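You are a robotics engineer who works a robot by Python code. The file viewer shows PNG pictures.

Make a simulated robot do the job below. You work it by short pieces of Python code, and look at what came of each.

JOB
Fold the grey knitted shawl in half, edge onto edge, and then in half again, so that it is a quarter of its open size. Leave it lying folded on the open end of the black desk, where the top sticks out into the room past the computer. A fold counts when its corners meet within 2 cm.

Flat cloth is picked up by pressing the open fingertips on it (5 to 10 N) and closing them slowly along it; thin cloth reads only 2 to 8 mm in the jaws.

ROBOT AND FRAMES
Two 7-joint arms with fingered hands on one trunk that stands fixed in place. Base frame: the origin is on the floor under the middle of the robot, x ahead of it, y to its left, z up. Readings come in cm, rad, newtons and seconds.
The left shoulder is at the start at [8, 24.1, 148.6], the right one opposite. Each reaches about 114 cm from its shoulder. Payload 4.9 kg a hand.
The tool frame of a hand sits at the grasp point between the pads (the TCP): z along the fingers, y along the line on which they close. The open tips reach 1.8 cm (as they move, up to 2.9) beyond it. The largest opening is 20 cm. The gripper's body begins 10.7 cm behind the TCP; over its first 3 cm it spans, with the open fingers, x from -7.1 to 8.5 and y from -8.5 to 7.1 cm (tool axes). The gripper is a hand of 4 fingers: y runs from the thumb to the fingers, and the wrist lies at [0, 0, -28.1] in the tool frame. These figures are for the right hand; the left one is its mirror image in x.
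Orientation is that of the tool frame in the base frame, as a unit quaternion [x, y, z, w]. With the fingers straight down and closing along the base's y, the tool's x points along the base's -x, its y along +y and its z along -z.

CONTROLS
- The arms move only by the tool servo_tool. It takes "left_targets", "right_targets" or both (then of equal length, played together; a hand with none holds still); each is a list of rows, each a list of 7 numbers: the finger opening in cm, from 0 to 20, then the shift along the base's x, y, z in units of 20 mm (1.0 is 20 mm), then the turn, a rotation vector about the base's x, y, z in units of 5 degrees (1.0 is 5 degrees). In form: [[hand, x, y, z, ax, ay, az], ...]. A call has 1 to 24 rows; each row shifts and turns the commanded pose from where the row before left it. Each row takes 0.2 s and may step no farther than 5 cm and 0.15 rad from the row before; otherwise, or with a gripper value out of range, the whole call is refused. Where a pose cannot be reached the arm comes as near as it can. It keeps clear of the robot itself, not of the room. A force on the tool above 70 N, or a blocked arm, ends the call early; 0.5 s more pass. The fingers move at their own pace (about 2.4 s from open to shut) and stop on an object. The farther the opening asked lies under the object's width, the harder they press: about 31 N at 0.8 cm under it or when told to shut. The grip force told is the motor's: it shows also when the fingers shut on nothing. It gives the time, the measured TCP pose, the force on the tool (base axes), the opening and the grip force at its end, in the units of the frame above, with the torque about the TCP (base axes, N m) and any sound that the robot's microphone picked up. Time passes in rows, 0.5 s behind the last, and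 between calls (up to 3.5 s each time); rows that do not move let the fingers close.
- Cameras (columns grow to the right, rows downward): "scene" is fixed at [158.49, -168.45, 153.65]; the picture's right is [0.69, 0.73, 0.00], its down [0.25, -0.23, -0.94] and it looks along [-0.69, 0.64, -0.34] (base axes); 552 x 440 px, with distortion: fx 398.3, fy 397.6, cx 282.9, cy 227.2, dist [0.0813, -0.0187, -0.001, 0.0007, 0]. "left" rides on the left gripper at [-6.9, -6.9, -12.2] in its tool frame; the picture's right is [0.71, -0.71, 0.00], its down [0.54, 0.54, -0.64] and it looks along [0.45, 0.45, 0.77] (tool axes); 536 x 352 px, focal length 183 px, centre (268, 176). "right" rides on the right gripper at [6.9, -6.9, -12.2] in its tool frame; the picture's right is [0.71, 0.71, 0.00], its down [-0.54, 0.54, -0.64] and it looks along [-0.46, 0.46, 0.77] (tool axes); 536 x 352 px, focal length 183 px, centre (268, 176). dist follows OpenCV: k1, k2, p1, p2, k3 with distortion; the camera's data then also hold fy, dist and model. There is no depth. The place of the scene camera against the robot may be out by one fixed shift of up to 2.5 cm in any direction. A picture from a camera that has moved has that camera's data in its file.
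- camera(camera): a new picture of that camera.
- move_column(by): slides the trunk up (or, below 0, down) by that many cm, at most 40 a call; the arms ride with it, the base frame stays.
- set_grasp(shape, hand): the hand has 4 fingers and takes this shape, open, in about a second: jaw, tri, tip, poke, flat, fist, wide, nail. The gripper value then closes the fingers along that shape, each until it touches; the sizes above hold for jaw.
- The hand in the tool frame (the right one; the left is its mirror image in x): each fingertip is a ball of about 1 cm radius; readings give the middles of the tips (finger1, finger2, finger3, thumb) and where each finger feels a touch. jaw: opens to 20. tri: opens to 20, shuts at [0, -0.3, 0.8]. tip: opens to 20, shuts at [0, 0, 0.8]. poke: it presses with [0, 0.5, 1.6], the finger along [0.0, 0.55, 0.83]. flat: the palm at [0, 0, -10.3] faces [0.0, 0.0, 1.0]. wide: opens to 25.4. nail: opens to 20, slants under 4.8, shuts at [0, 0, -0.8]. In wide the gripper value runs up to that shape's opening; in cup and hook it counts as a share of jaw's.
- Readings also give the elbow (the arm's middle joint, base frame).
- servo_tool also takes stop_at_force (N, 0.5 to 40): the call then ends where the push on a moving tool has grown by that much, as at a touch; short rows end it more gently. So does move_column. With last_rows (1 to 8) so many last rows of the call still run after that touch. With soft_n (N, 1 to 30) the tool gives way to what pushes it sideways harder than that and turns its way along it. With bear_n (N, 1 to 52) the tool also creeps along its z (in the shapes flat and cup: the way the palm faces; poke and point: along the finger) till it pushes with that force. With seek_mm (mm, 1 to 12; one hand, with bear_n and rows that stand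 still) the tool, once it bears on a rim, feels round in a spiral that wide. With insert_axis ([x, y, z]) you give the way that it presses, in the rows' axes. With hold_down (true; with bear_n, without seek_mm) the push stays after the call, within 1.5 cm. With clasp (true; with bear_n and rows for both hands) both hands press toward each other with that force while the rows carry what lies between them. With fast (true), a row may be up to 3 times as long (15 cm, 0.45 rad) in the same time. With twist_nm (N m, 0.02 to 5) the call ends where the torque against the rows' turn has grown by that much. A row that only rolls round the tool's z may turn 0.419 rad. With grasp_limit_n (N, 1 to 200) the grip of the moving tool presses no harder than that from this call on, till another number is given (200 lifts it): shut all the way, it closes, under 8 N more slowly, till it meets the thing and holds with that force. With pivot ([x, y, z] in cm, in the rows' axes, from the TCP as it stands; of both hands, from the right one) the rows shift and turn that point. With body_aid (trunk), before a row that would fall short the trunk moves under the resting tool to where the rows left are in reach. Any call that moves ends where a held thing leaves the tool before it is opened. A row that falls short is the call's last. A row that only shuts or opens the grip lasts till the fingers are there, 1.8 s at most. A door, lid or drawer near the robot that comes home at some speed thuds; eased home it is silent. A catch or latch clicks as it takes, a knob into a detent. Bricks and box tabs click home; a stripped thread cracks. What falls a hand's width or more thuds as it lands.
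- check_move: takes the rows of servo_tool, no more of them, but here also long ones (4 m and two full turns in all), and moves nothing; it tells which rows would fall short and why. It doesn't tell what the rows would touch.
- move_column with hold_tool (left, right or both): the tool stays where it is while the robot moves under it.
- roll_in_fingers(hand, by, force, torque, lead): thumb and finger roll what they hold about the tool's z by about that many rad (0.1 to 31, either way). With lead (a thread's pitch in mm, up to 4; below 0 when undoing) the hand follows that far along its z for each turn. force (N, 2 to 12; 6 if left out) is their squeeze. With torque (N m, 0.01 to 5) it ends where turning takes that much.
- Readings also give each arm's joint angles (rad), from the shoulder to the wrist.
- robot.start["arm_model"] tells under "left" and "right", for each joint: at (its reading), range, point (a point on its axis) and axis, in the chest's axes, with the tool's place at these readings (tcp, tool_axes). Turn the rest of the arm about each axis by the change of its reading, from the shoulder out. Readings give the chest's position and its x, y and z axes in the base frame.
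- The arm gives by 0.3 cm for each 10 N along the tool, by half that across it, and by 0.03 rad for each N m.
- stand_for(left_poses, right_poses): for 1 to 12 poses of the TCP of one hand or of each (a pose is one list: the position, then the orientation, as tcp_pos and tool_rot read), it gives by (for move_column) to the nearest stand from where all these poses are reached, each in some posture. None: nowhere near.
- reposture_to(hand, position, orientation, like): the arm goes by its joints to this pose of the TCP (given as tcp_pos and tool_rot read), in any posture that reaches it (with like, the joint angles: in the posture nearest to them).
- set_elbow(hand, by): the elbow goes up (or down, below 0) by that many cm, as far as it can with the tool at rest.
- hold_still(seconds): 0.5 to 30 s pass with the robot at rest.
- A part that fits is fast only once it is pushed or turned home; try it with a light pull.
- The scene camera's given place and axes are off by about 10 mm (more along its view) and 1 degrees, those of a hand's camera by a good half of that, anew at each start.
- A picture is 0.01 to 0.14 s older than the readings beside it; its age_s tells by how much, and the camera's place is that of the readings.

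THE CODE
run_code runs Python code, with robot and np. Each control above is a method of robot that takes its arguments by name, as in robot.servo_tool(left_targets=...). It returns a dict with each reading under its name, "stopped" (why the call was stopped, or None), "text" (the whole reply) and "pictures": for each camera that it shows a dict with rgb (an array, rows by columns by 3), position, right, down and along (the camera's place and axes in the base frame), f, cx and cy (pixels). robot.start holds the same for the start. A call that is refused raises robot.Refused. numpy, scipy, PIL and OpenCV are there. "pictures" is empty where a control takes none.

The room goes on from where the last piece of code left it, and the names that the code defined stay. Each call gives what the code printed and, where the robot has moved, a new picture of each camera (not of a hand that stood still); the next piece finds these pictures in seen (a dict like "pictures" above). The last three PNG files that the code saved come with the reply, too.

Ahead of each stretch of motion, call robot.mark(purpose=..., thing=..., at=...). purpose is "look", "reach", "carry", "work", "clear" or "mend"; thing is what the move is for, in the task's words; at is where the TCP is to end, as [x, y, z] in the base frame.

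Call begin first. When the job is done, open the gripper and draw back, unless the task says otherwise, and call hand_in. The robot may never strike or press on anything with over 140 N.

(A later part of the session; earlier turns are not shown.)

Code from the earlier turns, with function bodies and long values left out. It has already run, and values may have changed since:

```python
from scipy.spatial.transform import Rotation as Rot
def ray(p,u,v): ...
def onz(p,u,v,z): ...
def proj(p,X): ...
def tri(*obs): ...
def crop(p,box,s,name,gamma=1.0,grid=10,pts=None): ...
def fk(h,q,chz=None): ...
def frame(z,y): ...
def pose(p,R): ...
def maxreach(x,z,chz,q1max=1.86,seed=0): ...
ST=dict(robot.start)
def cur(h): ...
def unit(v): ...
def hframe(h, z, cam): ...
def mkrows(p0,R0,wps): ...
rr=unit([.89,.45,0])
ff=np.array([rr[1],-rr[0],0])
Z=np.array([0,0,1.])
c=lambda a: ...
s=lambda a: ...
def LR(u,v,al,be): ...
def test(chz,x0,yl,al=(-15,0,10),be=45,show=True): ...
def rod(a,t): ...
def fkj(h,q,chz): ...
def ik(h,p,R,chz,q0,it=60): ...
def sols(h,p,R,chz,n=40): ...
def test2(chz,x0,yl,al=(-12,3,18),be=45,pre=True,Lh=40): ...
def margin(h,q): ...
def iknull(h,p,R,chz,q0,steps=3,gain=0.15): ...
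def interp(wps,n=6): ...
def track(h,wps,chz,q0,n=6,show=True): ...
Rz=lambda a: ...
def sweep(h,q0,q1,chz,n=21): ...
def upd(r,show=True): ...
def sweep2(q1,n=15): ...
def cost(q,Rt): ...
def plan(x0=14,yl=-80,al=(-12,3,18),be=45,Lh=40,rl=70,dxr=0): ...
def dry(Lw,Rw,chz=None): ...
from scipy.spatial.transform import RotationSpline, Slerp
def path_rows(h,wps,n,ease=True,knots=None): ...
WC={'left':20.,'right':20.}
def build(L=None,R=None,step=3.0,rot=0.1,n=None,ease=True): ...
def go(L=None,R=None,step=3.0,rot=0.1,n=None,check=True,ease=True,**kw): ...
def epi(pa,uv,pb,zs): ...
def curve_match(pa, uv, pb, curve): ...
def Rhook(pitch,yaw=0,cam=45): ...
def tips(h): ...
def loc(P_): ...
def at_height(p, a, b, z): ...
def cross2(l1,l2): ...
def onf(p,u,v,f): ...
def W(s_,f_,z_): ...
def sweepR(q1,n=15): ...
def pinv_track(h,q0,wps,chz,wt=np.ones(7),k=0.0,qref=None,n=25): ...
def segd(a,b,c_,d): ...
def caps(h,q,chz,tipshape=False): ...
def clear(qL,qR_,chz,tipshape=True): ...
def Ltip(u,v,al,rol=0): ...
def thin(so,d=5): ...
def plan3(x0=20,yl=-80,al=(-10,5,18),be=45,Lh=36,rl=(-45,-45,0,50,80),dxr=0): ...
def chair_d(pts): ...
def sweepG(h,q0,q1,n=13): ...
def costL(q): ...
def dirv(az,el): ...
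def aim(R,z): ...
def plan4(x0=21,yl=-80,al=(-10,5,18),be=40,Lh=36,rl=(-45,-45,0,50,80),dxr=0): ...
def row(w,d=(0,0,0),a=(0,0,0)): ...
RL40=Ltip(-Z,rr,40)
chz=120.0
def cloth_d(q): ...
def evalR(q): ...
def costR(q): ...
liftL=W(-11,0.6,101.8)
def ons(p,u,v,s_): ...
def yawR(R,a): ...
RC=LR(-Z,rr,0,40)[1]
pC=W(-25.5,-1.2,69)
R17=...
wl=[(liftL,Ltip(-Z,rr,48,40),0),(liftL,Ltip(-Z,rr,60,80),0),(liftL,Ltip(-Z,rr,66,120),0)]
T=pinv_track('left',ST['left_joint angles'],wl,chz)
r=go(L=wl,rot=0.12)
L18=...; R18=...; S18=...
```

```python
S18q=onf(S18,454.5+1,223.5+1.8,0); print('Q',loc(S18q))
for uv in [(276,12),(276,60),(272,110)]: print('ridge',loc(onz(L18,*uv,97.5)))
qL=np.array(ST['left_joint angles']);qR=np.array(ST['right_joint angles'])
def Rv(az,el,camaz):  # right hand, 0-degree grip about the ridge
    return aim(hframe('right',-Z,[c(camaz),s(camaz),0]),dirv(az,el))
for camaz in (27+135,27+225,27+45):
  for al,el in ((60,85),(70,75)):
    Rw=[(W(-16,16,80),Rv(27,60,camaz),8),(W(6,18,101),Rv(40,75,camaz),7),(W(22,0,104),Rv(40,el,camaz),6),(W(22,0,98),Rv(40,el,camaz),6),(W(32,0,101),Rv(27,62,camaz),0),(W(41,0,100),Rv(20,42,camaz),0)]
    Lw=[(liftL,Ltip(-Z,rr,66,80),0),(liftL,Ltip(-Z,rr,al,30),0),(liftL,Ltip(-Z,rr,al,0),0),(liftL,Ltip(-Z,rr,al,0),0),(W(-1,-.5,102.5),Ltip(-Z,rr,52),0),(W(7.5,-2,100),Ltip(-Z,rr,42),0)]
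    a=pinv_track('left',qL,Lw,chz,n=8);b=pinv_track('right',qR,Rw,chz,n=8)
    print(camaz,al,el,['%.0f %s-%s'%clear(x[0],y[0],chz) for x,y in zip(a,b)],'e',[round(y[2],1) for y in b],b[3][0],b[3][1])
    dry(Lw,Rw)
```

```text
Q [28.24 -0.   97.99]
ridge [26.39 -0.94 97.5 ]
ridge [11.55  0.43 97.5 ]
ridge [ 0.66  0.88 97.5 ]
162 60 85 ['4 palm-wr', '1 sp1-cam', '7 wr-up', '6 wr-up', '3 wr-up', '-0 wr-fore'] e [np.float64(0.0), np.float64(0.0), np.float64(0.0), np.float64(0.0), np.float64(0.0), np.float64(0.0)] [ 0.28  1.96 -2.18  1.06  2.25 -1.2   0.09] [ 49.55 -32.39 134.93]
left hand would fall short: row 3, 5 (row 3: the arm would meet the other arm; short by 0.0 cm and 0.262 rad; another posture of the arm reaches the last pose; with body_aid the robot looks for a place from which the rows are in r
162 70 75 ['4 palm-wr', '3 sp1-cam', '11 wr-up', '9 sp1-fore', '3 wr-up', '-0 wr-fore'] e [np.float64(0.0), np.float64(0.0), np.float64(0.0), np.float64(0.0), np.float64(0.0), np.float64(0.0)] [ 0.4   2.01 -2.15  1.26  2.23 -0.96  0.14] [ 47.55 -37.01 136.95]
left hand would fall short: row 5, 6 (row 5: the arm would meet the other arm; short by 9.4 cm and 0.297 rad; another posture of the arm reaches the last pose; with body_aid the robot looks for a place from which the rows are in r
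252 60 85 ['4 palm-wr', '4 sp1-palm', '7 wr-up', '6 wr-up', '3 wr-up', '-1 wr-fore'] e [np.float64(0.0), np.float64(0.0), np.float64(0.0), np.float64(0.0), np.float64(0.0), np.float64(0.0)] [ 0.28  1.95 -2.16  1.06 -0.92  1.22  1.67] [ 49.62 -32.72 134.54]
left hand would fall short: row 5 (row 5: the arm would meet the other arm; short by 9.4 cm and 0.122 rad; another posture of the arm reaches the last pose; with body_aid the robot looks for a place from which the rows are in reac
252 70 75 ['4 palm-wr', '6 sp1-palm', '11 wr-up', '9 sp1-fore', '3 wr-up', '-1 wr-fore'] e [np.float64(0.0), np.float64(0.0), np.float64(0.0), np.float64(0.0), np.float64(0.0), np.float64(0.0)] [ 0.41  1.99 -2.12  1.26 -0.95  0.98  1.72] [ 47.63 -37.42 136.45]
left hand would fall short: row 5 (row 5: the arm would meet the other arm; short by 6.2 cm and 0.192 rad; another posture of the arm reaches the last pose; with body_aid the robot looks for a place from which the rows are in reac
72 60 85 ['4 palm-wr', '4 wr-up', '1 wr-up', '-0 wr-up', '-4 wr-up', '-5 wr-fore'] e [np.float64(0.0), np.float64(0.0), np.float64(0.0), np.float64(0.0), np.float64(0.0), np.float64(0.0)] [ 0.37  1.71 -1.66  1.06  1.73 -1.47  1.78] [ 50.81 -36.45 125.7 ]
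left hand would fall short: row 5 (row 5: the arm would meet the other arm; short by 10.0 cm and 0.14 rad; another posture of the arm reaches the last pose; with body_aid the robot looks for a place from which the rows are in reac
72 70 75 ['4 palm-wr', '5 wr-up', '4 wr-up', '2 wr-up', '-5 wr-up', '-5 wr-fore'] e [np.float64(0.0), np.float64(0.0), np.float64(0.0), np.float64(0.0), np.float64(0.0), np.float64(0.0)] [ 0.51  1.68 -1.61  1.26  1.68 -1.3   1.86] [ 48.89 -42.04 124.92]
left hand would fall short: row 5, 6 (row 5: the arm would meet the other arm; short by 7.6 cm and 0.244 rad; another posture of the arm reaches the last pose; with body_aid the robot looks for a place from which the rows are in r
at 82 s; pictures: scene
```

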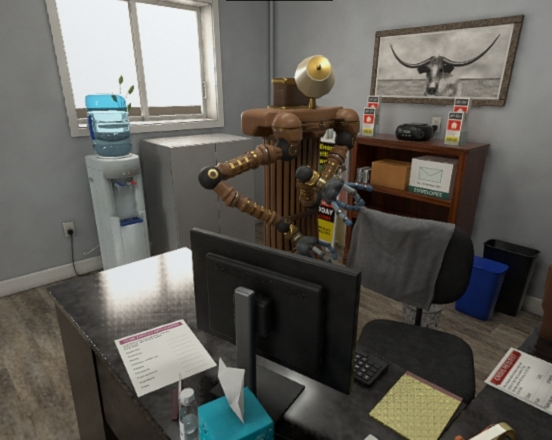

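```python
from PIL import Image
P={}
for cam in ['scene','left','right']:
    P[cam]=robot.camera(camera=cam)['pictures'][cam]
    im=Image.fromarray(P[cam]['rgb']); im=im.resize((im.width*2,im.height*2),Image.LANCZOS); im.save(f'/tmp/{cam}.png')
import inspect
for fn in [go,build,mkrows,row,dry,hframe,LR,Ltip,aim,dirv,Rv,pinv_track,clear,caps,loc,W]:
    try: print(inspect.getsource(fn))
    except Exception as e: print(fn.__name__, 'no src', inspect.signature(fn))
print({k:v for k,v in ST.items() if k not in('pictures','text')})
```

```text
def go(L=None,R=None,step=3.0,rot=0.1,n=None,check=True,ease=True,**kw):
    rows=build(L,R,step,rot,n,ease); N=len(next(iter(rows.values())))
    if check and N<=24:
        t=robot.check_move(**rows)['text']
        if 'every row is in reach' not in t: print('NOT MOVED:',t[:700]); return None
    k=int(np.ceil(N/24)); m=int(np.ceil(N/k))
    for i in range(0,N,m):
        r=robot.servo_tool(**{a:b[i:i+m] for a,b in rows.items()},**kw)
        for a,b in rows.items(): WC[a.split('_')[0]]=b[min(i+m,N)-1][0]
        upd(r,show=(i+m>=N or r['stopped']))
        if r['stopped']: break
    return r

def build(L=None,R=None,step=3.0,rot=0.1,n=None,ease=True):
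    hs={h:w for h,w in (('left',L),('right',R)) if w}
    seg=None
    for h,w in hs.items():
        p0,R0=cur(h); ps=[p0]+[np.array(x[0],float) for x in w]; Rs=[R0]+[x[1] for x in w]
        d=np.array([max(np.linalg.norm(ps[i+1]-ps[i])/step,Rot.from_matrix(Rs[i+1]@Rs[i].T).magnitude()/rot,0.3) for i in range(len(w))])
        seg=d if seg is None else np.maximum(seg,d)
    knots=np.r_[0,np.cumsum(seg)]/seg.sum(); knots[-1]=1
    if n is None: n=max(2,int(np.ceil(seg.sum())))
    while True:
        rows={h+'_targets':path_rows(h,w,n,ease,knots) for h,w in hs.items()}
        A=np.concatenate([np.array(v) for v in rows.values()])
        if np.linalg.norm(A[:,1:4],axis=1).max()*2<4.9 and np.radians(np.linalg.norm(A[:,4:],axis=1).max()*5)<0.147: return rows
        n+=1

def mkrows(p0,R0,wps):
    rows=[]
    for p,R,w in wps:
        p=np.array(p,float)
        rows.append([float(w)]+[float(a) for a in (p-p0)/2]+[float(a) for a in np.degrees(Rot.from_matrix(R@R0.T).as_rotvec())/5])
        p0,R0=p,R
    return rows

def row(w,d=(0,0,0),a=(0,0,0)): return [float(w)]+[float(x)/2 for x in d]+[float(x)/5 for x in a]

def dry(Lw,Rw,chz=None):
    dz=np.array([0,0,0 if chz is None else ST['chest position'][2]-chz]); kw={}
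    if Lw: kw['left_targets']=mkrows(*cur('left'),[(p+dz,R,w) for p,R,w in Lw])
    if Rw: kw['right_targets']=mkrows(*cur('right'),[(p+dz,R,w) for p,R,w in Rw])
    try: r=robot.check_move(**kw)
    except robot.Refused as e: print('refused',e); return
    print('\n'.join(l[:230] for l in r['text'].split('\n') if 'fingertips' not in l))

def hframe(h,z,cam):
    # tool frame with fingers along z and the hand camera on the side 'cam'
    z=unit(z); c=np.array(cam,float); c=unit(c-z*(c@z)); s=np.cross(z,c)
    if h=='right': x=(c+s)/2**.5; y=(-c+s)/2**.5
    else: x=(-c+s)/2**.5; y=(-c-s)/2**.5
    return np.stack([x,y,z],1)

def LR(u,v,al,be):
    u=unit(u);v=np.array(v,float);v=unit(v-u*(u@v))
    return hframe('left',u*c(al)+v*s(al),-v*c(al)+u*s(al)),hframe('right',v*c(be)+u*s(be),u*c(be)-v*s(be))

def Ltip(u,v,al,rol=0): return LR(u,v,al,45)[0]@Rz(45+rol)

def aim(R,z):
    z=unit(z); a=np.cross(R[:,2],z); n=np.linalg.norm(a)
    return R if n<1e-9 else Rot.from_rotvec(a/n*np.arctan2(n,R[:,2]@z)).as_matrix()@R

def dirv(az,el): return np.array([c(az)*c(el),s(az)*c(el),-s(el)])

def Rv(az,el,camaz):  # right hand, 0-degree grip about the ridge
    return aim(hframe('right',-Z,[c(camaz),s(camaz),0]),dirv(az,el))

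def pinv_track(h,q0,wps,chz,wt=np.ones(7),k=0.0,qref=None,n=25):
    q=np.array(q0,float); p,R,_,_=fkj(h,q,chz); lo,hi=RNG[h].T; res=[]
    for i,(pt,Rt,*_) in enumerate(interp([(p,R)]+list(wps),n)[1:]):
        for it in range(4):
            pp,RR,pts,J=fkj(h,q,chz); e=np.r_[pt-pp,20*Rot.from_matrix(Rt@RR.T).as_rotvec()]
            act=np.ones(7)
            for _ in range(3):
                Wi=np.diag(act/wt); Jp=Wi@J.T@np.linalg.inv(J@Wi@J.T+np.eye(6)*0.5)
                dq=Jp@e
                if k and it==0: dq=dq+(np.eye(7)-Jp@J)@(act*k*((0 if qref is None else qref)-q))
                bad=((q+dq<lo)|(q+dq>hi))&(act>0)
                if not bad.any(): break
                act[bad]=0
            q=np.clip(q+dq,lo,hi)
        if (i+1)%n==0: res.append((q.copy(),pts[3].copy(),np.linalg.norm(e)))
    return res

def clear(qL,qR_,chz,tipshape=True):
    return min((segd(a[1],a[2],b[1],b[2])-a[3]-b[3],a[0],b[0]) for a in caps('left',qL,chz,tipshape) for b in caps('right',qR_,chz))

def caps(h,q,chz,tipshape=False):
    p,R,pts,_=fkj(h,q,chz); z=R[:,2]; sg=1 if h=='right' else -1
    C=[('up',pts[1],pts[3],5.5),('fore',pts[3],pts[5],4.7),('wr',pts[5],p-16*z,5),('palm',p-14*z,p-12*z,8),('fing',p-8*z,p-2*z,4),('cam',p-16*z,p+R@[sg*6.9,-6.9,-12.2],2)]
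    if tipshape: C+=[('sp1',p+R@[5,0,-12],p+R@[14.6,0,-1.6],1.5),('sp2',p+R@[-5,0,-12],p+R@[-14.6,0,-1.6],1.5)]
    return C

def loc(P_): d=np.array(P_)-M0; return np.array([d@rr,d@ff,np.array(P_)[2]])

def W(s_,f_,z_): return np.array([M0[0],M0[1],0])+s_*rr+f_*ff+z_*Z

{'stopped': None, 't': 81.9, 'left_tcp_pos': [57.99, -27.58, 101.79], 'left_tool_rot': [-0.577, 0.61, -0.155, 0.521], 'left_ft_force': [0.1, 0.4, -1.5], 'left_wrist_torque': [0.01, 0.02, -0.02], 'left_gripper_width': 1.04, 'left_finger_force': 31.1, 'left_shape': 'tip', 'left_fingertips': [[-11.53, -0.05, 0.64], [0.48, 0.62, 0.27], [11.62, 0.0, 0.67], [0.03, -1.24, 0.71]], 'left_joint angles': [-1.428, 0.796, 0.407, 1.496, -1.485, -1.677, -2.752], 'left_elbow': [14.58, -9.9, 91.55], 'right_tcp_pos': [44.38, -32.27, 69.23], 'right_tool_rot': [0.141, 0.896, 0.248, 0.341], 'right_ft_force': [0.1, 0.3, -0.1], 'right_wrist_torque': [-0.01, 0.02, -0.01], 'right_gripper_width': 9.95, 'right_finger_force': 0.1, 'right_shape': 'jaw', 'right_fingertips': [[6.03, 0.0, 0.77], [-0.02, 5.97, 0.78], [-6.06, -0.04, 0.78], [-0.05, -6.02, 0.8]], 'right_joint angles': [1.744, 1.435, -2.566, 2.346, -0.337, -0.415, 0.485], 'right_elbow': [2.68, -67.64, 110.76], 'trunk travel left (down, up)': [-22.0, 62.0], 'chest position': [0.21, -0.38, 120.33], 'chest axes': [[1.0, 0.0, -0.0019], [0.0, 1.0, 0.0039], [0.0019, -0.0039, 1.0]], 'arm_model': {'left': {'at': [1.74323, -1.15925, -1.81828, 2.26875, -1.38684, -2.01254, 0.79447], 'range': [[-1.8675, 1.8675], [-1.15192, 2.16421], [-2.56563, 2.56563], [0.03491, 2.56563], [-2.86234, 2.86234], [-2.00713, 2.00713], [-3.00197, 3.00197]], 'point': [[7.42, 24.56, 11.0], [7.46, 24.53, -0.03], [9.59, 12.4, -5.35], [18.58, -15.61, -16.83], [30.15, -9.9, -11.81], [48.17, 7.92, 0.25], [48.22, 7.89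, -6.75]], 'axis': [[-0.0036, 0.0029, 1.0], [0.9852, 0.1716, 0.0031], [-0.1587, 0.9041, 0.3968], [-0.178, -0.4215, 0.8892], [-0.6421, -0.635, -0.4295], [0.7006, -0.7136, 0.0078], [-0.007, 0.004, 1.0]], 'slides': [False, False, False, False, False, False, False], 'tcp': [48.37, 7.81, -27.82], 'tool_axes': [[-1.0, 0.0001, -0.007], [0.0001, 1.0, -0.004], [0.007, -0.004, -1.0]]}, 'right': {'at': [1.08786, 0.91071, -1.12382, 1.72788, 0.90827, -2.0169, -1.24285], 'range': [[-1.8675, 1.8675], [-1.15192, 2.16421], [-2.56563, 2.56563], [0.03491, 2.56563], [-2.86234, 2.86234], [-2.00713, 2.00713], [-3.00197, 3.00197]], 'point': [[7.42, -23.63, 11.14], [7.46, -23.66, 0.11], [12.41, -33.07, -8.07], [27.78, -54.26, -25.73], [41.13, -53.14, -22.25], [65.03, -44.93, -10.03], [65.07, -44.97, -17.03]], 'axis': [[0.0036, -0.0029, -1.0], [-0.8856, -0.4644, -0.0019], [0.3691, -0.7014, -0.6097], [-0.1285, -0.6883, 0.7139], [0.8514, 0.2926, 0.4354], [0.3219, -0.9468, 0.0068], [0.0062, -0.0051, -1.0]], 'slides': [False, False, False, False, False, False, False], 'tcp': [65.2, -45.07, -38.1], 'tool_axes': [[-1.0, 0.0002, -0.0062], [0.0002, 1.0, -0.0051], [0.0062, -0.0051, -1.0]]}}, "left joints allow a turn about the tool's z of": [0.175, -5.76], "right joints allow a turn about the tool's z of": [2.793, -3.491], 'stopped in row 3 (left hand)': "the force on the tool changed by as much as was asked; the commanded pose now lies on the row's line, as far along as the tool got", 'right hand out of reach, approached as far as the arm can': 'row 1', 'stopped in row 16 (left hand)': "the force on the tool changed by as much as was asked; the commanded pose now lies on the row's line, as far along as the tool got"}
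at 82 s; pictures: scene.png, left.png, right.png
```

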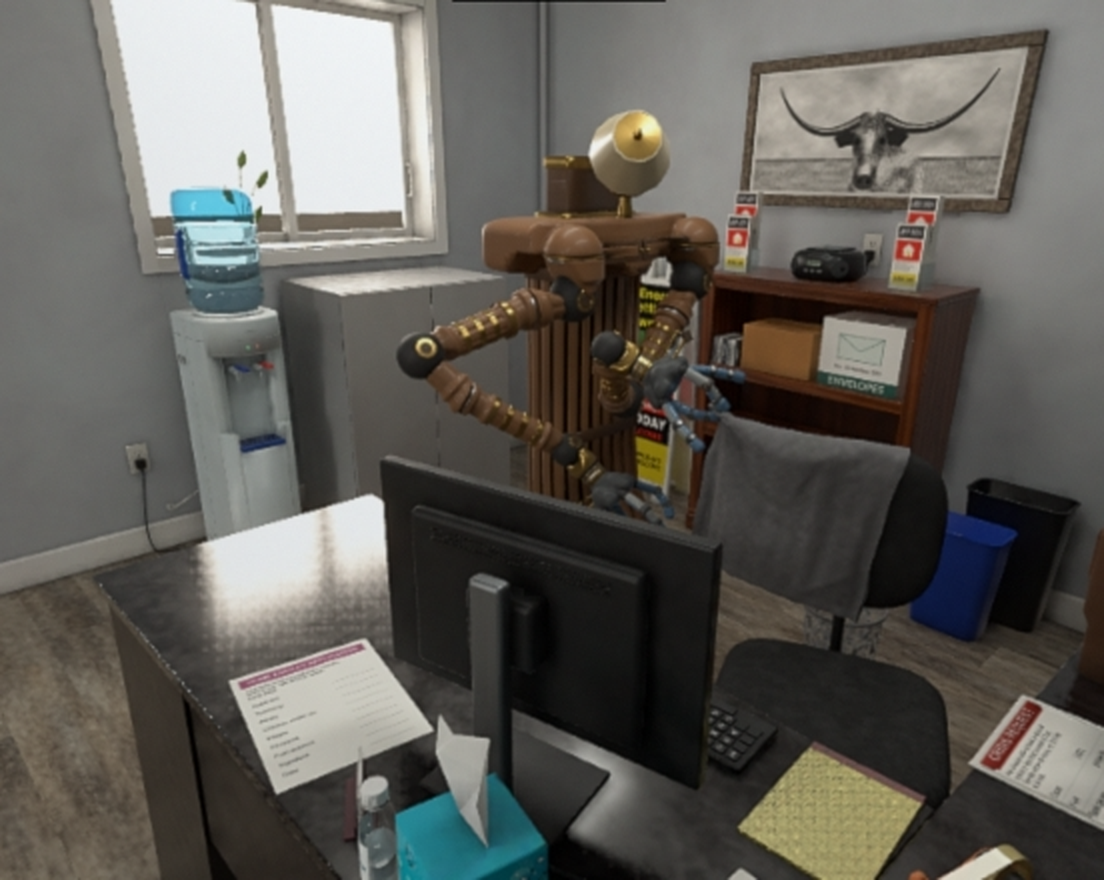

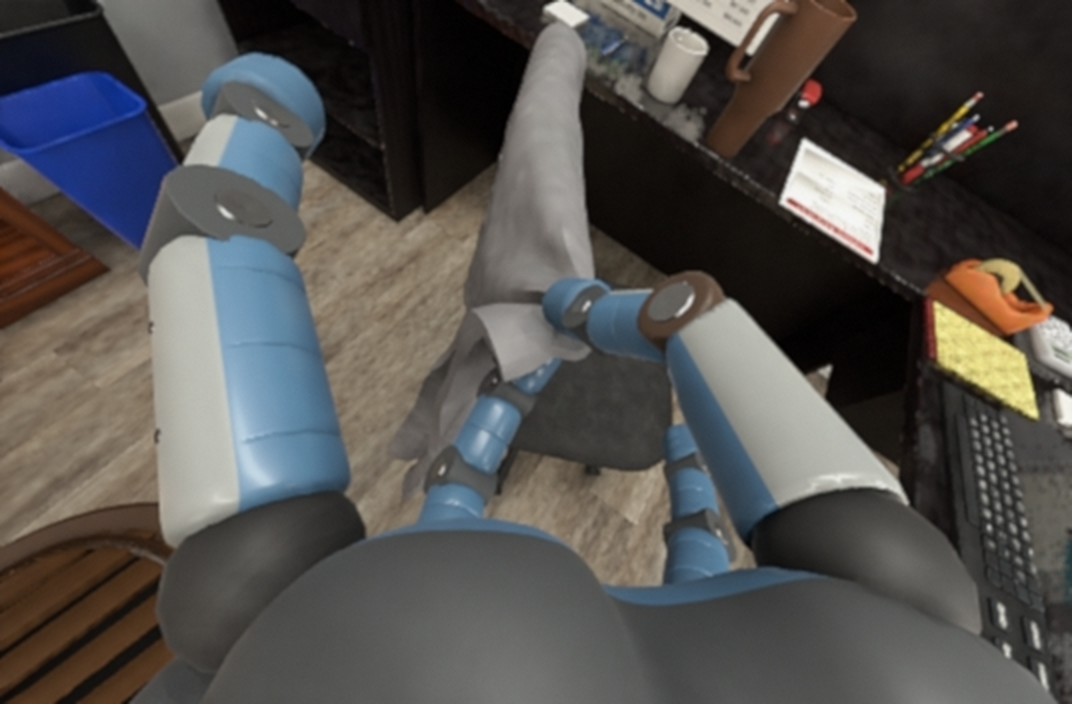

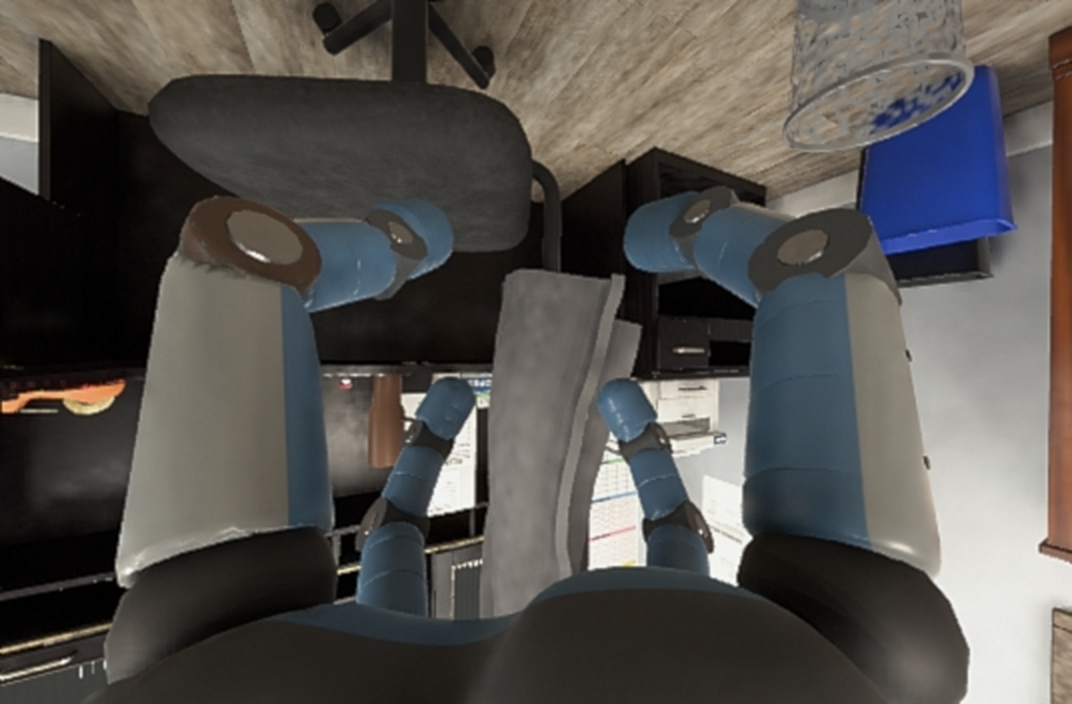

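```python
qL0=np.array(ST['left_joint angles']); qR0=np.array(ST['right_joint angles'])
pL,RL=cur('left'); pR,RR=cur('right')
print(RR.round(2), RL.round(2))
def rotax(ax,deg): return Rot.from_rotvec(unit(ax)*np.radians(deg)).as_matrix()
print((rotax(rr,50)@RL40)[:,2]@ff)
```

```text
[[-0.73  0.08  0.68]
 [ 0.42  0.84  0.35]
 [-0.54  0.54 -0.64]] [[ 0.21 -0.54  0.81]
 [-0.87  0.29  0.41]
 [-0.46 -0.79 -0.41]]
-0.5868240888334653
at 82 s; pictures: none, as the robot has not moved
```

```python
import itertools,time
chz=120.3
def trackall(h,q0,wps,chz,n=6):
    # configuration after each of n substeps per waypoint
    p,R,_,_=fkj(h,q0,chz); sub=interp([(p,R)]+[(w[0],w[1]) for w in wps],n)[1:]
    return pinv_track(h,q0,sub,chz,n=3)
t0=time.time()
Lc={}
for al in (40,55):
  for til in (-35,-50,-65):
    Rl=rotax(rr,til)@Ltip(-Z,rr,al,0)
    wl=[(liftL,Rl),(liftL,Rl),(liftL,Rl),(liftL,Rl),(W(-2,0,103),Rl),(W(7.5,-0.7,103),Rl)]
    res=trackall('left',qL0,wl,chz,4); Lc[(al,til)]=res
    print(al,til,max(r[2] for r in res).round(2),res[3][0].round(2),res[3][1].round(0),res[-1][0].round(2),res[-1][1].round(0))
Rc={}
for az,el,az2,el2,cam in itertools.product((27,50),(60,75),(27,50),(40,55),(207,252,297)):
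    R1=Rv(az,el,cam); R2=Rv(az2,el2,cam)
    sl=Slerp([0,1],Rot.from_matrix([RR,R1])); sl2=Slerp([0,1],Rot.from_matrix([R1,R2]))
    wr=[(W(-22,14,80),sl(.3).as_matrix()),(W(-2,24,100),sl(.6).as_matrix()),(W(19,4,106),R1),(W(21,-0.7,97),R1),(W(30,-0.7,101),sl2(.5).as_matrix()),(W(39.5,-0.7,100),R2)]
    res=trackall('right',qR0,wr,chz,4); Rc[(az,el,az2,el2,cam)]=res
print(time.time()-t0)
out=[]
for k,res in Rc.items():
    e=max(r[2] for r in res)
    if e>1: continue
    for kl,rl in Lc.items():
        cl=[clear(a[0],b[0],chz) for a,b in list(zip(rl,res))[7::4]]
        out.append((min(cl),k,kl,round(e,2)))
out.sort(key=lambda x:-x[0][0])
for o in out[:25]: print(o)
print(time.time()-t0)
```

```text
40 -35 0.0 [-1.65  0.83  0.81  1.91 -1.02 -1.48 -0.59] [  8. -11.  92.] [-1.34  0.92  0.86  1.83 -0.83 -1.39 -0.84] [ 20. -12.  96.]
40 -50 0.0 [-1.74  0.74  0.91  2.03 -0.88 -1.29 -0.45] [ 6. -8. 89.] [-1.4   0.84  0.95  1.94 -0.62 -1.25 -0.75] [ 17. -10.  92.]
40 -65 0.0 [-1.87  0.65  1.06  2.1  -0.76 -1.05 -0.3 ] [ 3. -4. 86.] [-1.45  0.73  1.03  2.01 -0.4  -1.07 -0.63] [15. -7. 88.]
55 -35 0.0 [-1.6   0.72  0.64  1.81 -1.23 -1.43 -0.34] [10. -8. 89.] [-1.33  0.79  0.71  1.78 -1.02 -1.27 -0.57] [19. -8. 91.]
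55 -50 0.0 [-1.66  0.64  0.7   1.9  -1.17 -1.28 -0.13] [ 8. -5. 86.] [-1.38  0.71  0.77  1.86 -0.91 -1.13 -0.4 ] [17. -6. 88.]
55 -65 0.0 [-1.74  0.56  0.78  1.95 -1.16 -1.11  0.11] [ 6. -2. 84.] [-1.43  0.63  0.83  1.91 -0.82 -0.96 -0.2 ] [15. -4. 86.]
6.720930099487305
((np.float64(10.503709531686315), 'palm', 'fore'), (50, 60, 27, 55, 297), (55, -65), np.float64(0.0))
((np.float64(10.488405260103473), 'palm', 'fore'), (50, 60, 27, 55, 252), (55, -65), np.float64(0.0))
((np.float64(10.46530137548893), 'palm', 'fore'), (50, 60, 27, 55, 207), (55, -65), np.float64(0.0))
((np.float64(10.082462685517363), 'palm', 'fore'), (50, 75, 27, 55, 297), (55, -65), np.float64(0.0))
((np.float64(10.002490011245865), 'palm', 'fore'), (50, 75, 27, 55, 252), (55, -65), np.float64(0.0))
((np.float64(9.898272683448795), 'palm', 'fore'), (50, 75, 27, 55, 207), (55, -65), np.float64(0.0))
((np.float64(9.559065027941987), 'palm', 'fore'), (27, 75, 27, 55, 297), (55, -65), np.float64(0.0))
((np.float64(9.470563456788057), 'palm', 'fore'), (27, 75, 27, 55, 252), (55, -65), np.float64(0.0))
((np.float64(9.378919216238348), 'palm', 'fore'), (27, 75, 27, 55, 207), (55, -65), np.float64(0.24))
((np.float64(9.12774763576514), 'palm', 'fore'), (27, 60, 27, 55, 252), (55, -65), np.float64(0.0))
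((np.float64(9.12077398058685), 'palm', 'fore'), (27, 60, 27, 55, 297), (55, -65), np.float64(0.0))
((np.float64(9.103019077823152), 'palm', 'fore'), (27, 60, 27, 55, 207), (55, -65), np.float64(0.0))
((np.float64(8.637063508957354), 'palm', 'fore'), (50, 60, 50, 40, 297), (40, -65), np.float64(0.0))
((np.float64(8.628690121881839), 'palm', 'fore'), (50, 60, 50, 40, 252), (40, -65), np.float64(0.0))
((np.float64(8.615741048573678), 'palm', 'fore'), (50, 60, 50, 40, 207), (40, -65), np.float64(0.0))
((np.float64(8.466835057199724), 'palm', 'fore'), (50, 75, 50, 40, 297), (40, -65), np.float64(0.0))
((np.float64(8.465937676127027), 'wr', 'up'), (50, 60, 27, 55, 297), (55, -50), np.float64(0.0))
((np.float64(8.452664469999945), 'wr', 'up'), (50, 60, 27, 55, 252), (55, -50), np.float64(0.0))
((np.float64(8.432561697279525), 'wr', 'up'), (50, 60, 27, 55, 207), (55, -50), np.float64(0.0))
((np.float64(8.424417508601902), 'palm', 'fore'), (50, 75, 50, 40, 252), (40, -65), np.float64(0.0))
((np.float64(8.368583739412863), 'palm', 'fore'), (50, 75, 50, 40, 207), (40, -65), np.float64(0.0))
((np.float64(8.171101956326876), 'palm', 'fore'), (27, 75, 50, 40, 297), (40, -65), np.float64(0.0))
((np.float64(8.135979229019078), 'palm', 'fore'), (50, 60, 50, 40, 297), (55, -65), np.float64(0.0))
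((np.float64(8.123612881033168), 'palm', 'fore'), (50, 60, 50, 40, 252), (55, -65), np.float64(0.0))
((np.float64(8.123464994691751), 'palm', 'fore'), (27, 75, 50, 40, 252), (40, -65), np.float64(0.0))
12.273135900497437
at 82 s; pictures: none, as the robot has not moved
```

```python
Rl=rotax(rr,-45)@Ltip(-Z,rr,50,10)
R1=Rv(35,76,297); R2=Rv(27,55,297)
sl=Slerp([0,1],Rot.from_matrix([RR,R1])); sl2=Slerp([0,1],Rot.from_matrix([R1,R2])); sll=Slerp([0,1],Rot.from_matrix([RL,Rl]))
print('rot R',np.degrees(Rot.from_matrix(R1@RR.T).magnitude()),'rot L',np.degrees(Rot.from_matrix(Rl@RL.T).magnitude()),Rot.from_matrix(Rl@RL.T).as_rotvec())
wr=[(W(-22,14,80),sl(.3).as_matrix(),9),(W(-2,23,100),sl(.65).as_matrix(),8),(W(18,1,107),R1,7),(W(20,-0.7,97),R1,7),(W(29.5,-0.7,102),sl2(.5).as_matrix(),0),(W(39,-0.7,100),R2,0)]
wl=[(liftL,sll(.45).as_matrix(),0),(liftL,sll(.9).as_matrix(),0),(liftL,Rl,0),(liftL,Rl,0),(W(-1.5,0,104),Rl,0),(W(8,-0.7,104),Rl,0)]
dry(wl,wr)
a=trackall('left',qL0,wl,chz,4); b=trackall('right',qR0,wr,chz,4)
for i in range(1,24,2): print(i,a[i][1].round(0),b[i][1].round(0),b[i][0].round(2),[round(x,1) if not isinstance(x,str) else x for x in clear(a[i][0],b[i][0],chz)])
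```

```text
rot R 94.61298785396131 rot L 149.96462904334453 [-2.37 -0.47  1.01]
every row is in reach
1 [ 14. -11.  93.] [ 11. -69. 123.] [ 1.57  1.71 -2.44  2.28 -0.24 -0.21  0.51] [np.float64(11.8), 'palm', 'palm']
3 [ 13. -11.  93.] [ 15. -67. 133.] [ 1.47  1.92 -2.38  2.14 -0.22  0.05  0.51] [np.float64(11.1), 'palm', 'palm']
5 [ 11. -10.  91.] [ 25. -59. 142.] [ 1.21  2.15 -2.33  1.95 -0.19  0.3   0.57] [np.float64(8.7), 'palm', 'palm']
7 [ 9. -8. 89.] [ 30. -56. 143.] [ 1.05  2.16 -2.18  1.61 -0.48  0.69  0.73] [np.float64(12.3), 'fore', 'up']
9 [ 9. -7. 88.] [ 37. -50. 143.] [ 0.83  2.15 -2.05  1.56 -0.78  0.84  0.94] [np.float64(9.6), 'sp1', 'palm']
11 [ 8. -7. 88.] [ 44. -39. 143.] [ 0.49  2.15 -2.08  1.36 -0.87  1.04  0.92] [np.float64(8.5), 'wr', 'up']
13 [ 8. -7. 88.] [ 45. -38. 141.] [ 0.45  2.1  -2.12  1.36 -0.91  0.98  0.95] [np.float64(7.3), 'wr', 'up']
15 [ 8. -7. 88.] [ 47. -38. 138.] [ 0.41  2.04 -2.17  1.36 -0.95  0.92  0.98] [np.float64(5.9), 'wr', 'up']
17 [10. -7. 88.] [ 48. -36. 138.] [ 0.37  2.02 -2.15  1.26 -0.97  0.89  0.97] [np.float64(7.1), 'wr', 'up']
19 [13. -8. 89.] [ 49. -34. 137.] [ 0.32  2.   -2.14  1.15 -0.98  0.86  0.95] [np.float64(8.0), 'wr', 'up']
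21 [15. -8. 90.] [ 50. -32. 134.] [ 0.27  1.93 -2.15  1.04 -1.02  0.79  0.93] [np.float64(7.9), 'sp1', 'palm']
23 [18. -8. 91.] [ 51. -29. 131.] [ 0.2   1.85 -2.15  0.91 -1.04  0.72  0.9 ] [np.float64(5.6), 'palm', 'fore']
at 82 s; pictures: scene
```

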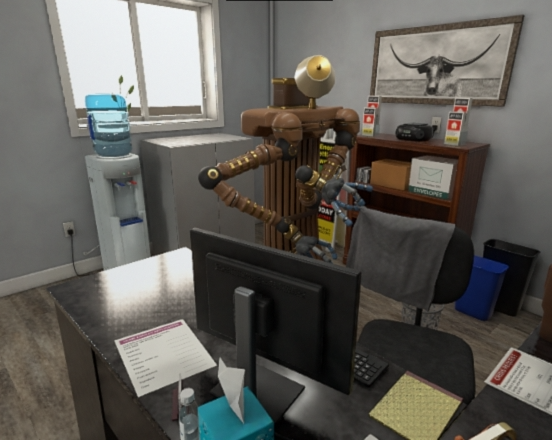

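```python
robot.mark(purpose='mend',thing='grey knitted shawl',at=[float(x) for x in W(18,1,107)])
r=go(L=wl[:3],R=wr[:3],step=4.0,rot=0.135)
```

```text
t 89.7 stopped None chest [0.45, -0.34, 120.24]
  left [58.43, -27.42, 101.93] F [0.5, -0.2, -0.9] w 1.03 g 31.3 q [-1.613, 0.66, 0.656, 1.934, -1.075, -1.384, -0.459] elb [9.34, -6.16, 87.04]
  right [84.17, -14.57, 106.72] F [-0.6, 0.5, -0.8] w 6.97 g 0.0 q [0.574, 1.963, -1.761, 1.368, -1.173, 1.232, 1.054] elb [45.12, -43.49, 136.24]
   left joints allow a turn about the tool's z of : [2.618, -2.443]
   right joints allow a turn about the tool's z of : [2.094, -4.014]
at 90 s; pictures: scene, right, left
```

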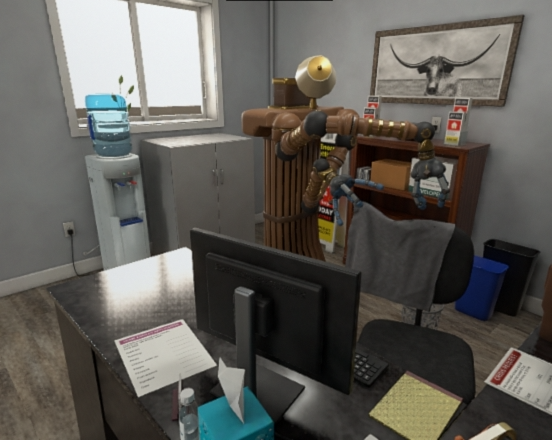

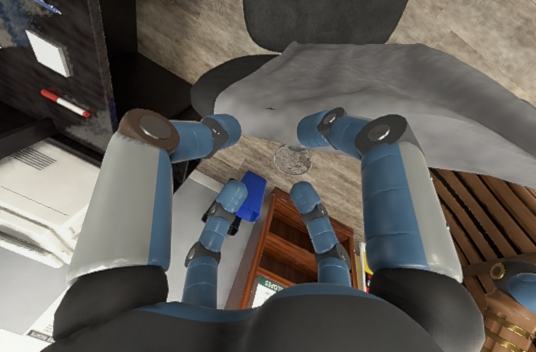

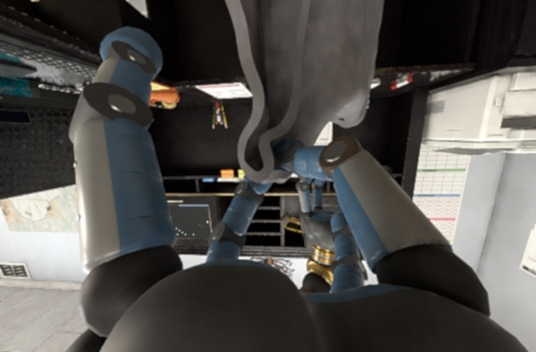

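```python
S1=dict(seen)
pr=S1['right']
pts=[proj(pr,W(s_,-0.7,97)) for s_ in (10,15,20,25,30)]
print(np.round(pts,0))
crop(pr,(150,20,536,220),3,'/tmp/a.png',0.8,20,pts)
crop(S1['left'],(180,0,400,220),4,'/tmp/b.png',0.8,20)
ps=S1['scene']
crop(ps,(320,160,480,320),6,'/tmp/c.png',0.7,10,[np.array(proj(ps,W(s_,-0.7,97)))-[1,1.8] for s_ in (0,10,15,20,25,30)])
```

```text
[[[350. 139.]]

 [[309. 134.]]

 [[270. 130.]]

 [[235. 126.]]

 [[201. 122.]]]
Traceback (most recent call last):
  File "code79", line 6, in <module>
    crop(pr,(150,20,536,220),3,'/tmp/a.png',0.8,20,pts)
    ~~~~^^^^^^^^^^^^^^^^^^^^^^^^^^^^^^^^^^^^^^^^^^^^^^^
  File "code2", line 38, in crop
    for u,v in pts:
        ^^^
ValueError: not enough values to unpack (expected 2, got 1)
at 90 s; pictures: none, as the robot has not moved
```

```python
pj=lambda p,Ps: np.array([np.ravel(proj(p,x)) for x in Ps])
crop(pr,(150,20,536,220),3,'/tmp/a.png',0.8,20,pj(pr,[W(s_,-0.7,97) for s_ in (10,15,20,25,30)]))
crop(S1['left'],(180,0,400,220),4,'/tmp/b.png',0.8,20)
ps=S1['scene']
crop(ps,(320,160,480,320),6,'/tmp/c.png',0.7,10,pj(ps,[W(s_,-0.7,97) for s_ in (0,10,15,20,25,30)])-[1,1.8])
```

```text
at 90 s; pictures: a.png, b.png, c.png
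```

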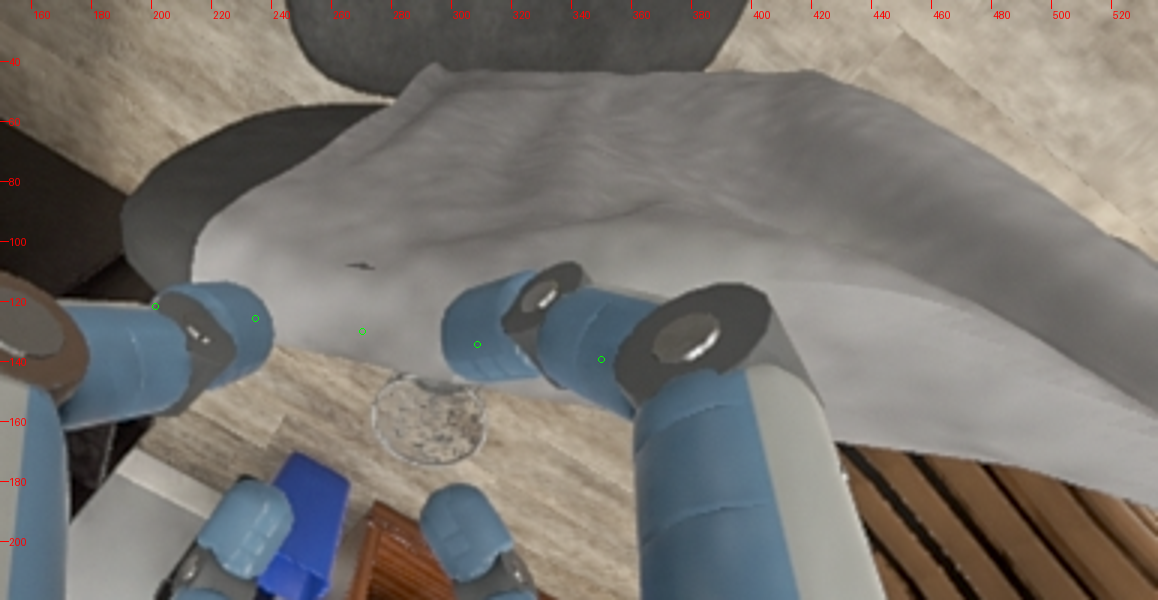

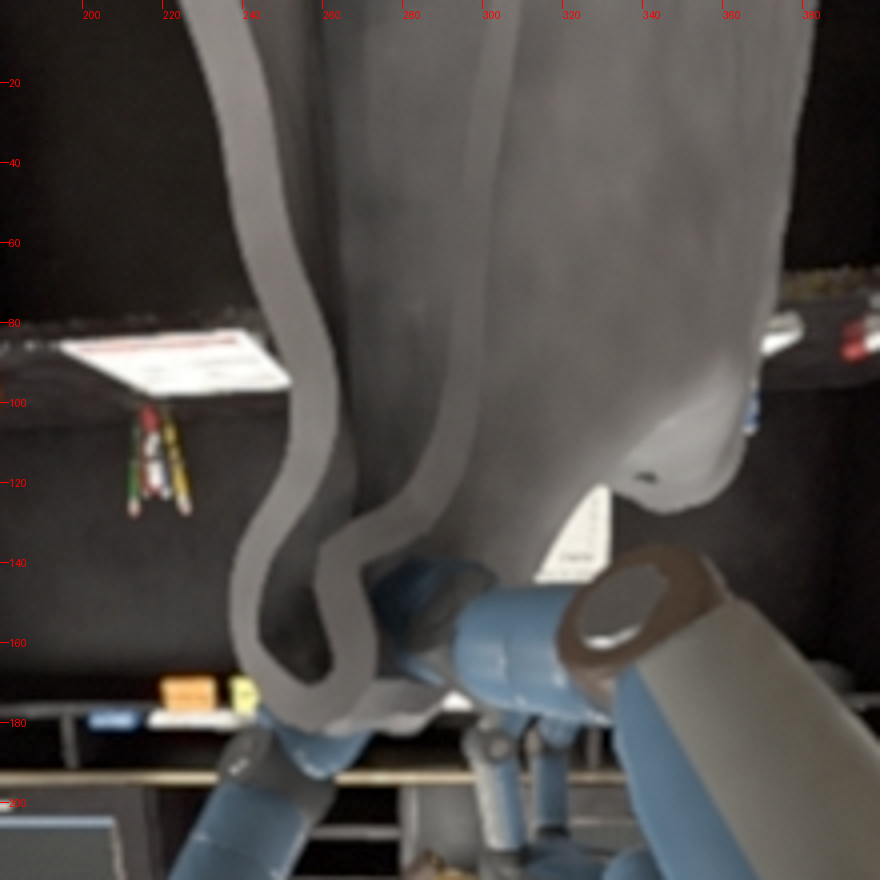

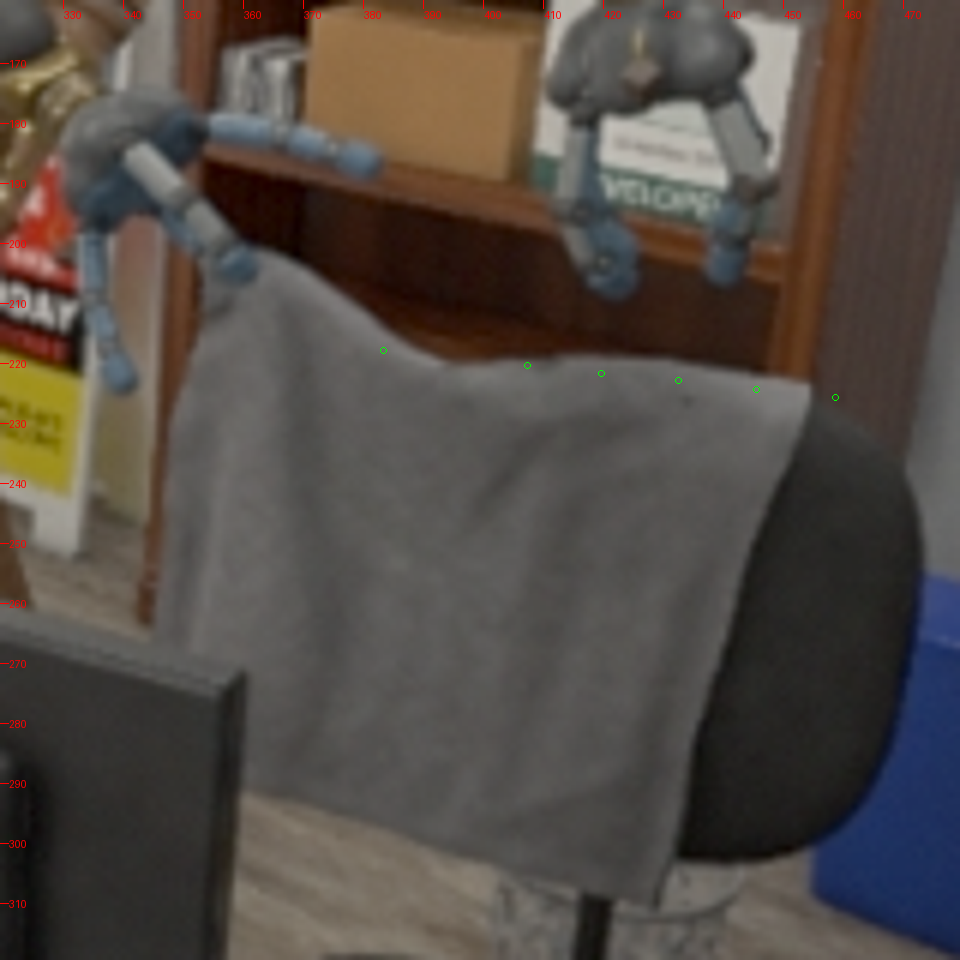

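```python
p=tri((pr,269.5,108),(ps,434+1,225.8+1.8),(S1['left'],341,118)); print(p); 
try: print(loc(p[0] if isinstance(p,tuple) else p))
except Exception as e: print(e)
print('cam',loc(pr['position']))
for uv in [(240,134),(270,139),(300,147),(330,151)]:
    print(uv,[loc(onz(pr,*uv,z)).round(1) for z in (95,96,97)])
for uv in [(410,219),(420,218.5),(430,219),(440,221),(454,222.7)]:
    print(uv,loc(onf(ps,uv[0]+1,uv[1]+1.8,-1.5)).round(1))
print([loc(t).round(1) for t in tips('right')])
print(pj(ps,tips('right')).round(0))
```

```text
(array([ 86.61, -13.85,  96.07]), [0.5514994276149093, 0.4091315714806473, 0.378471970808515])
[20.55  1.26 96.07]
cam [ 15.06  11.09 118.29]
(240, 134) [array([25.2, -3.1, 95. ]), array([24.8, -2.5, 96. ]), array([24.3, -1.9, 97. ])]
(270, 139) [array([20.5, -3.3, 95. ]), array([20.3, -2.7, 96. ]), array([20. , -2.1, 97. ])]
(300, 147) [array([15.9, -4. , 95. ]), array([15.9, -3.4, 96. ]), array([15.9, -2.7, 97. ])]
(330, 151) [array([11.6, -4. , 95. ]), array([11.8, -3.4, 96. ]), array([11.9, -2.7, 97. ])]
(410, 219) [11.  -1.5 97.5]
(420, 218.5) [14.9 -1.5 98.2]
(430, 219) [18.8 -1.5 98.4]
(440, 221) [22.8 -1.5 98. ]
(454, 222.7) [28.1 -1.5 97.8]
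[array([ 15.2,   3.9, 105. ]), array([ 15.1,  -2.4, 105.2]), array([ 21.2,  -2.4, 106.9]), array([ 21.3,   4. , 106.6])]
[[423. 209.]
 [424. 204.]
 [440. 201.]
 [440. 206.]]
at 90 s; pictures: none, as the robot has not moved
```

```python
R1b=Rv(27,83,297)
print([loc(W(21.5,-0.7,98)+R1b@np.array(t)).round(1) for t in [(4.25,0,.8),(0,4.25,.8),(-4.25,0,.8),(0,-4.25,.8)]])
dry([(cur('left')[0],cur('left')[1],0)]*2,[(W(21.5,-0.7,101.5),R1b,6.5),(W(21.5,-0.7,96.5),R1b,6.5)])
robot.mark(purpose='mend',thing='grey knitted shawl',at=[float(x) for x in W(21.5,-0.7,98)])
r=go(R=[(W(21.5,-0.7,101.3),R1b,6.5)],step=2.0,rot=0.06)
if r and not r['stopped']:
    r=robot.servo_tool(right_targets=[row(6.5,(0,0,-0.4))]*12,stop_at_force=4); upd(r); print(loc(cur('right')[0]))
```

```text
[array([18.6,  2.3, 96.8]), array([18.6, -3.7, 96.8]), array([24.6, -3.7, 97.6]), array([24.6,  2.3, 97.6])]
every row is in reach
t 93.0 stopped None chest [0.46, -0.31, 120.24]
  left [58.42, -27.43, 101.92] F [0.1, 0.3, -0.5] w 1.03 g 31.2 q [-1.613, 0.66, 0.656, 1.934, -1.077, -1.384, -0.457] elb [9.34, -6.16, 87.04]
  right [86.53, -12.04, 101.39] F [-0.1, -0.9, 0.1] w 6.49 g 0.0 q [0.401, 1.888, -1.854, 1.178, -1.201, 1.318, 1.023] elb [49.06, -37.18, 132.84]
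   right joints allow a turn about the tool's z of : [2.094, -4.014]
t 96.2 stopped stopped in row 12 (right hand): the force on the tool changed by as much as was asked; the commanded pose now lies on the row's line, as far along as the tool got chest [0.46, -0.3, 120.23]
  left [58.43, -27.42, 101.91] F [-0.4, 0.8, -1.3] w 1.03 g 30.7 q [-1.613, 0.66, 0.656, 1.932, -1.077, -1.384, -0.457] elb [9.34, -6.16, 87.04]
  right [86.58, -11.98, 97.41] F [0.0, 0.7, 0.9] w 6.54 g 0.0 q [0.398, 1.845, -1.88, 1.189, -1.232, 1.272, 1.035] elb [49.55, -37.17, 131.45]
   right_touch : [[3.79, 0.44, 1.21], None, None, None]
   right joints allow a turn about the tool's z of : [2.094, -4.014]
   stopped in row 12 (right hand) : the force on the tool changed by as much as was asked; the commanded pose now lies on the row's line, as far along as the tool got
[21.37 -0.42 97.41]
at 96 s; pictures: scene, right
```

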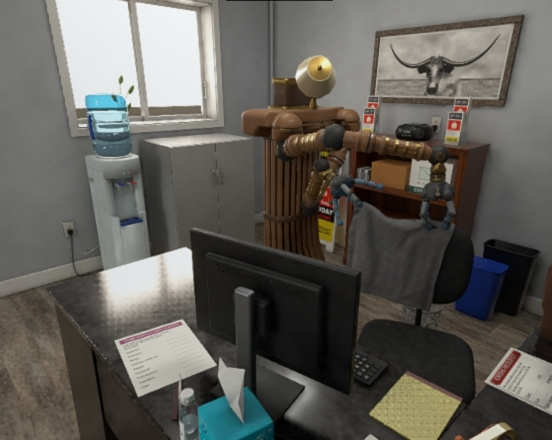

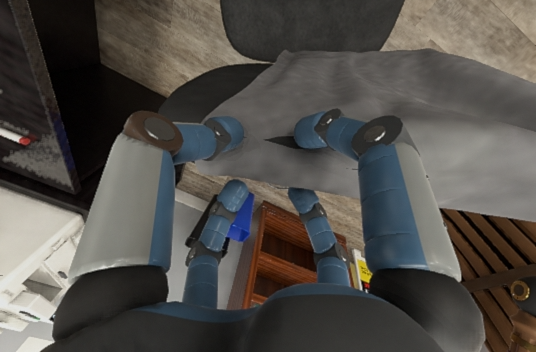

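```python
rows=[row(w,ff*0.1 if i<3 else (0,0,0)) for i,w in enumerate([6.0,5.4,4.8,4.2,3.6,3.0,2.4,1.8,1.2,0.6,0,0])]
r=robot.servo_tool(right_targets=rows,bear_n=4); WC['right']=0; upd(r); print(loc(cur('right')[0])); print(ST['right_fingertips'])
```

```text
t 99.5 stopped None chest [0.4, -0.29, 120.24]
  left [58.41, -27.43, 101.93] F [-0.8, 0.5, -0.2] w 1.03 g 31.3 q [-1.611, 0.66, 0.656, 1.932, -1.077, -1.384, -0.457] elb [9.34, -6.16, 87.04]
  right [86.76, -12.1, 97.41] F [-3.8, 1.8, 4.2] w 5.99 g 5.3 q [0.396, 1.843, -1.88, 1.178, -1.229, 1.276, 1.028] elb [49.59, -37.03, 130.82]
   left_mean force : [0.34, 0.13, -1.03]
   right_mean force : [-2.47, 1.23, 4.05]
   right_touch : [[3.17, 0.37, 1.2], None, None, None]
   right joints allow a turn about the tool's z of : [2.269, -4.014]
[21.48 -0.23 97.41]
[[3.59, -0.04, 0.76], [-0.39, 4.01, 0.79], [-3.38, 0.08, 0.55], [0.02, -3.72, 0.73]]
at 100 s; pictures: scene, right
```

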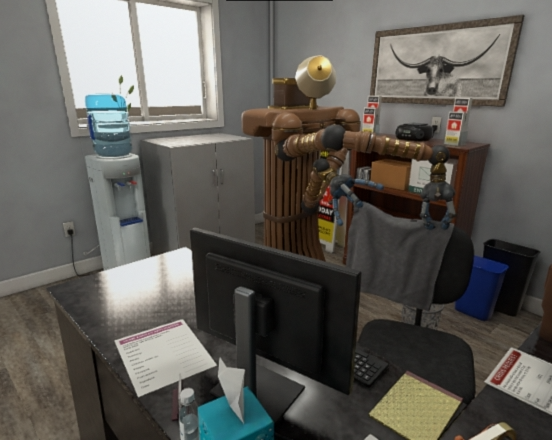

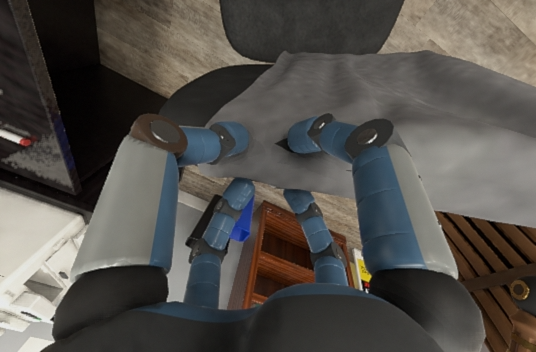

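```python
print(r['text'][:2500])
t=robot.check_move(right_targets=[row(0)]); print(t['text'][:2500])
crop(seen['right'],(170,70,400,240),5,'/tmp/a.png',0.8,20)
```

```text
t: 99.5
left_tcp_pos: [58.41, -27.43, 101.93]
left_tool_rot: [0.804, 0.283, 0.48, 0.206]
left_ft_force: [-0.8, 0.5, -0.2]
left_mean force: [0.34, 0.13, -1.03]
left_wrist_torque: [0.02, 0.03, 0.04]
left_gripper_width: 1.03
left_finger_force: 31.3
left_shape: tip
left_fingertips: [[-11.53, -0.05, 0.64], [-0.02, 0.82, 0.46], [11.62, 0.0, 0.67], [0.03, -1.24, 0.71]]
left_joint angles: [-1.611, 0.66, 0.656, 1.932, -1.077, -1.384, -0.457]
left_elbow: [9.34, -6.16, 87.04]
right_tcp_pos: [86.76, -12.1, 97.41]
right_tool_rot: [-0.587, 0.807, -0.009, 0.064]
right_ft_force: [-3.8, 1.8, 4.2]
right_mean force: [-2.47, 1.23, 4.05]
right_wrist_torque: [0.04, 0.13, -0.13]
right_gripper_width: 5.99
right_finger_force: 5.3
right_shape: jaw
right_fingertips: [[3.59, -0.04, 0.76], [-0.39, 4.01, 0.79], [-3.38, 0.08, 0.55], [0.02, -3.72, 0.73]]
right_touch: [[3.17, 0.37, 1.2], -, -, -]
right_joint angles: [0.396, 1.843, -1.88, 1.178, -1.229, 1.276, 1.028]
right_elbow: [49.59, -37.03, 130.82]
right joints allow a turn about the tool's z of: [2.269, -4.014]
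trunk travel left (down, up): [-22.0, 62.0]
chest position: [0.4, -0.29, 120.24]
chest axes: [[1.0, 0.0, -0.0035], [0.0, 1.0, 0.002], [0.0035, -0.002, 1.0]]
every row is in reach
right fingertips at the last pose, as now bent (base frame): [[85.9, -15.6, 96.2], [83.2, -10.5, 96.1], [87.8, -8.9, 96.9], [90.4, -13.3, 96.8]]
at 100 s; pictures: scene, a.png
```

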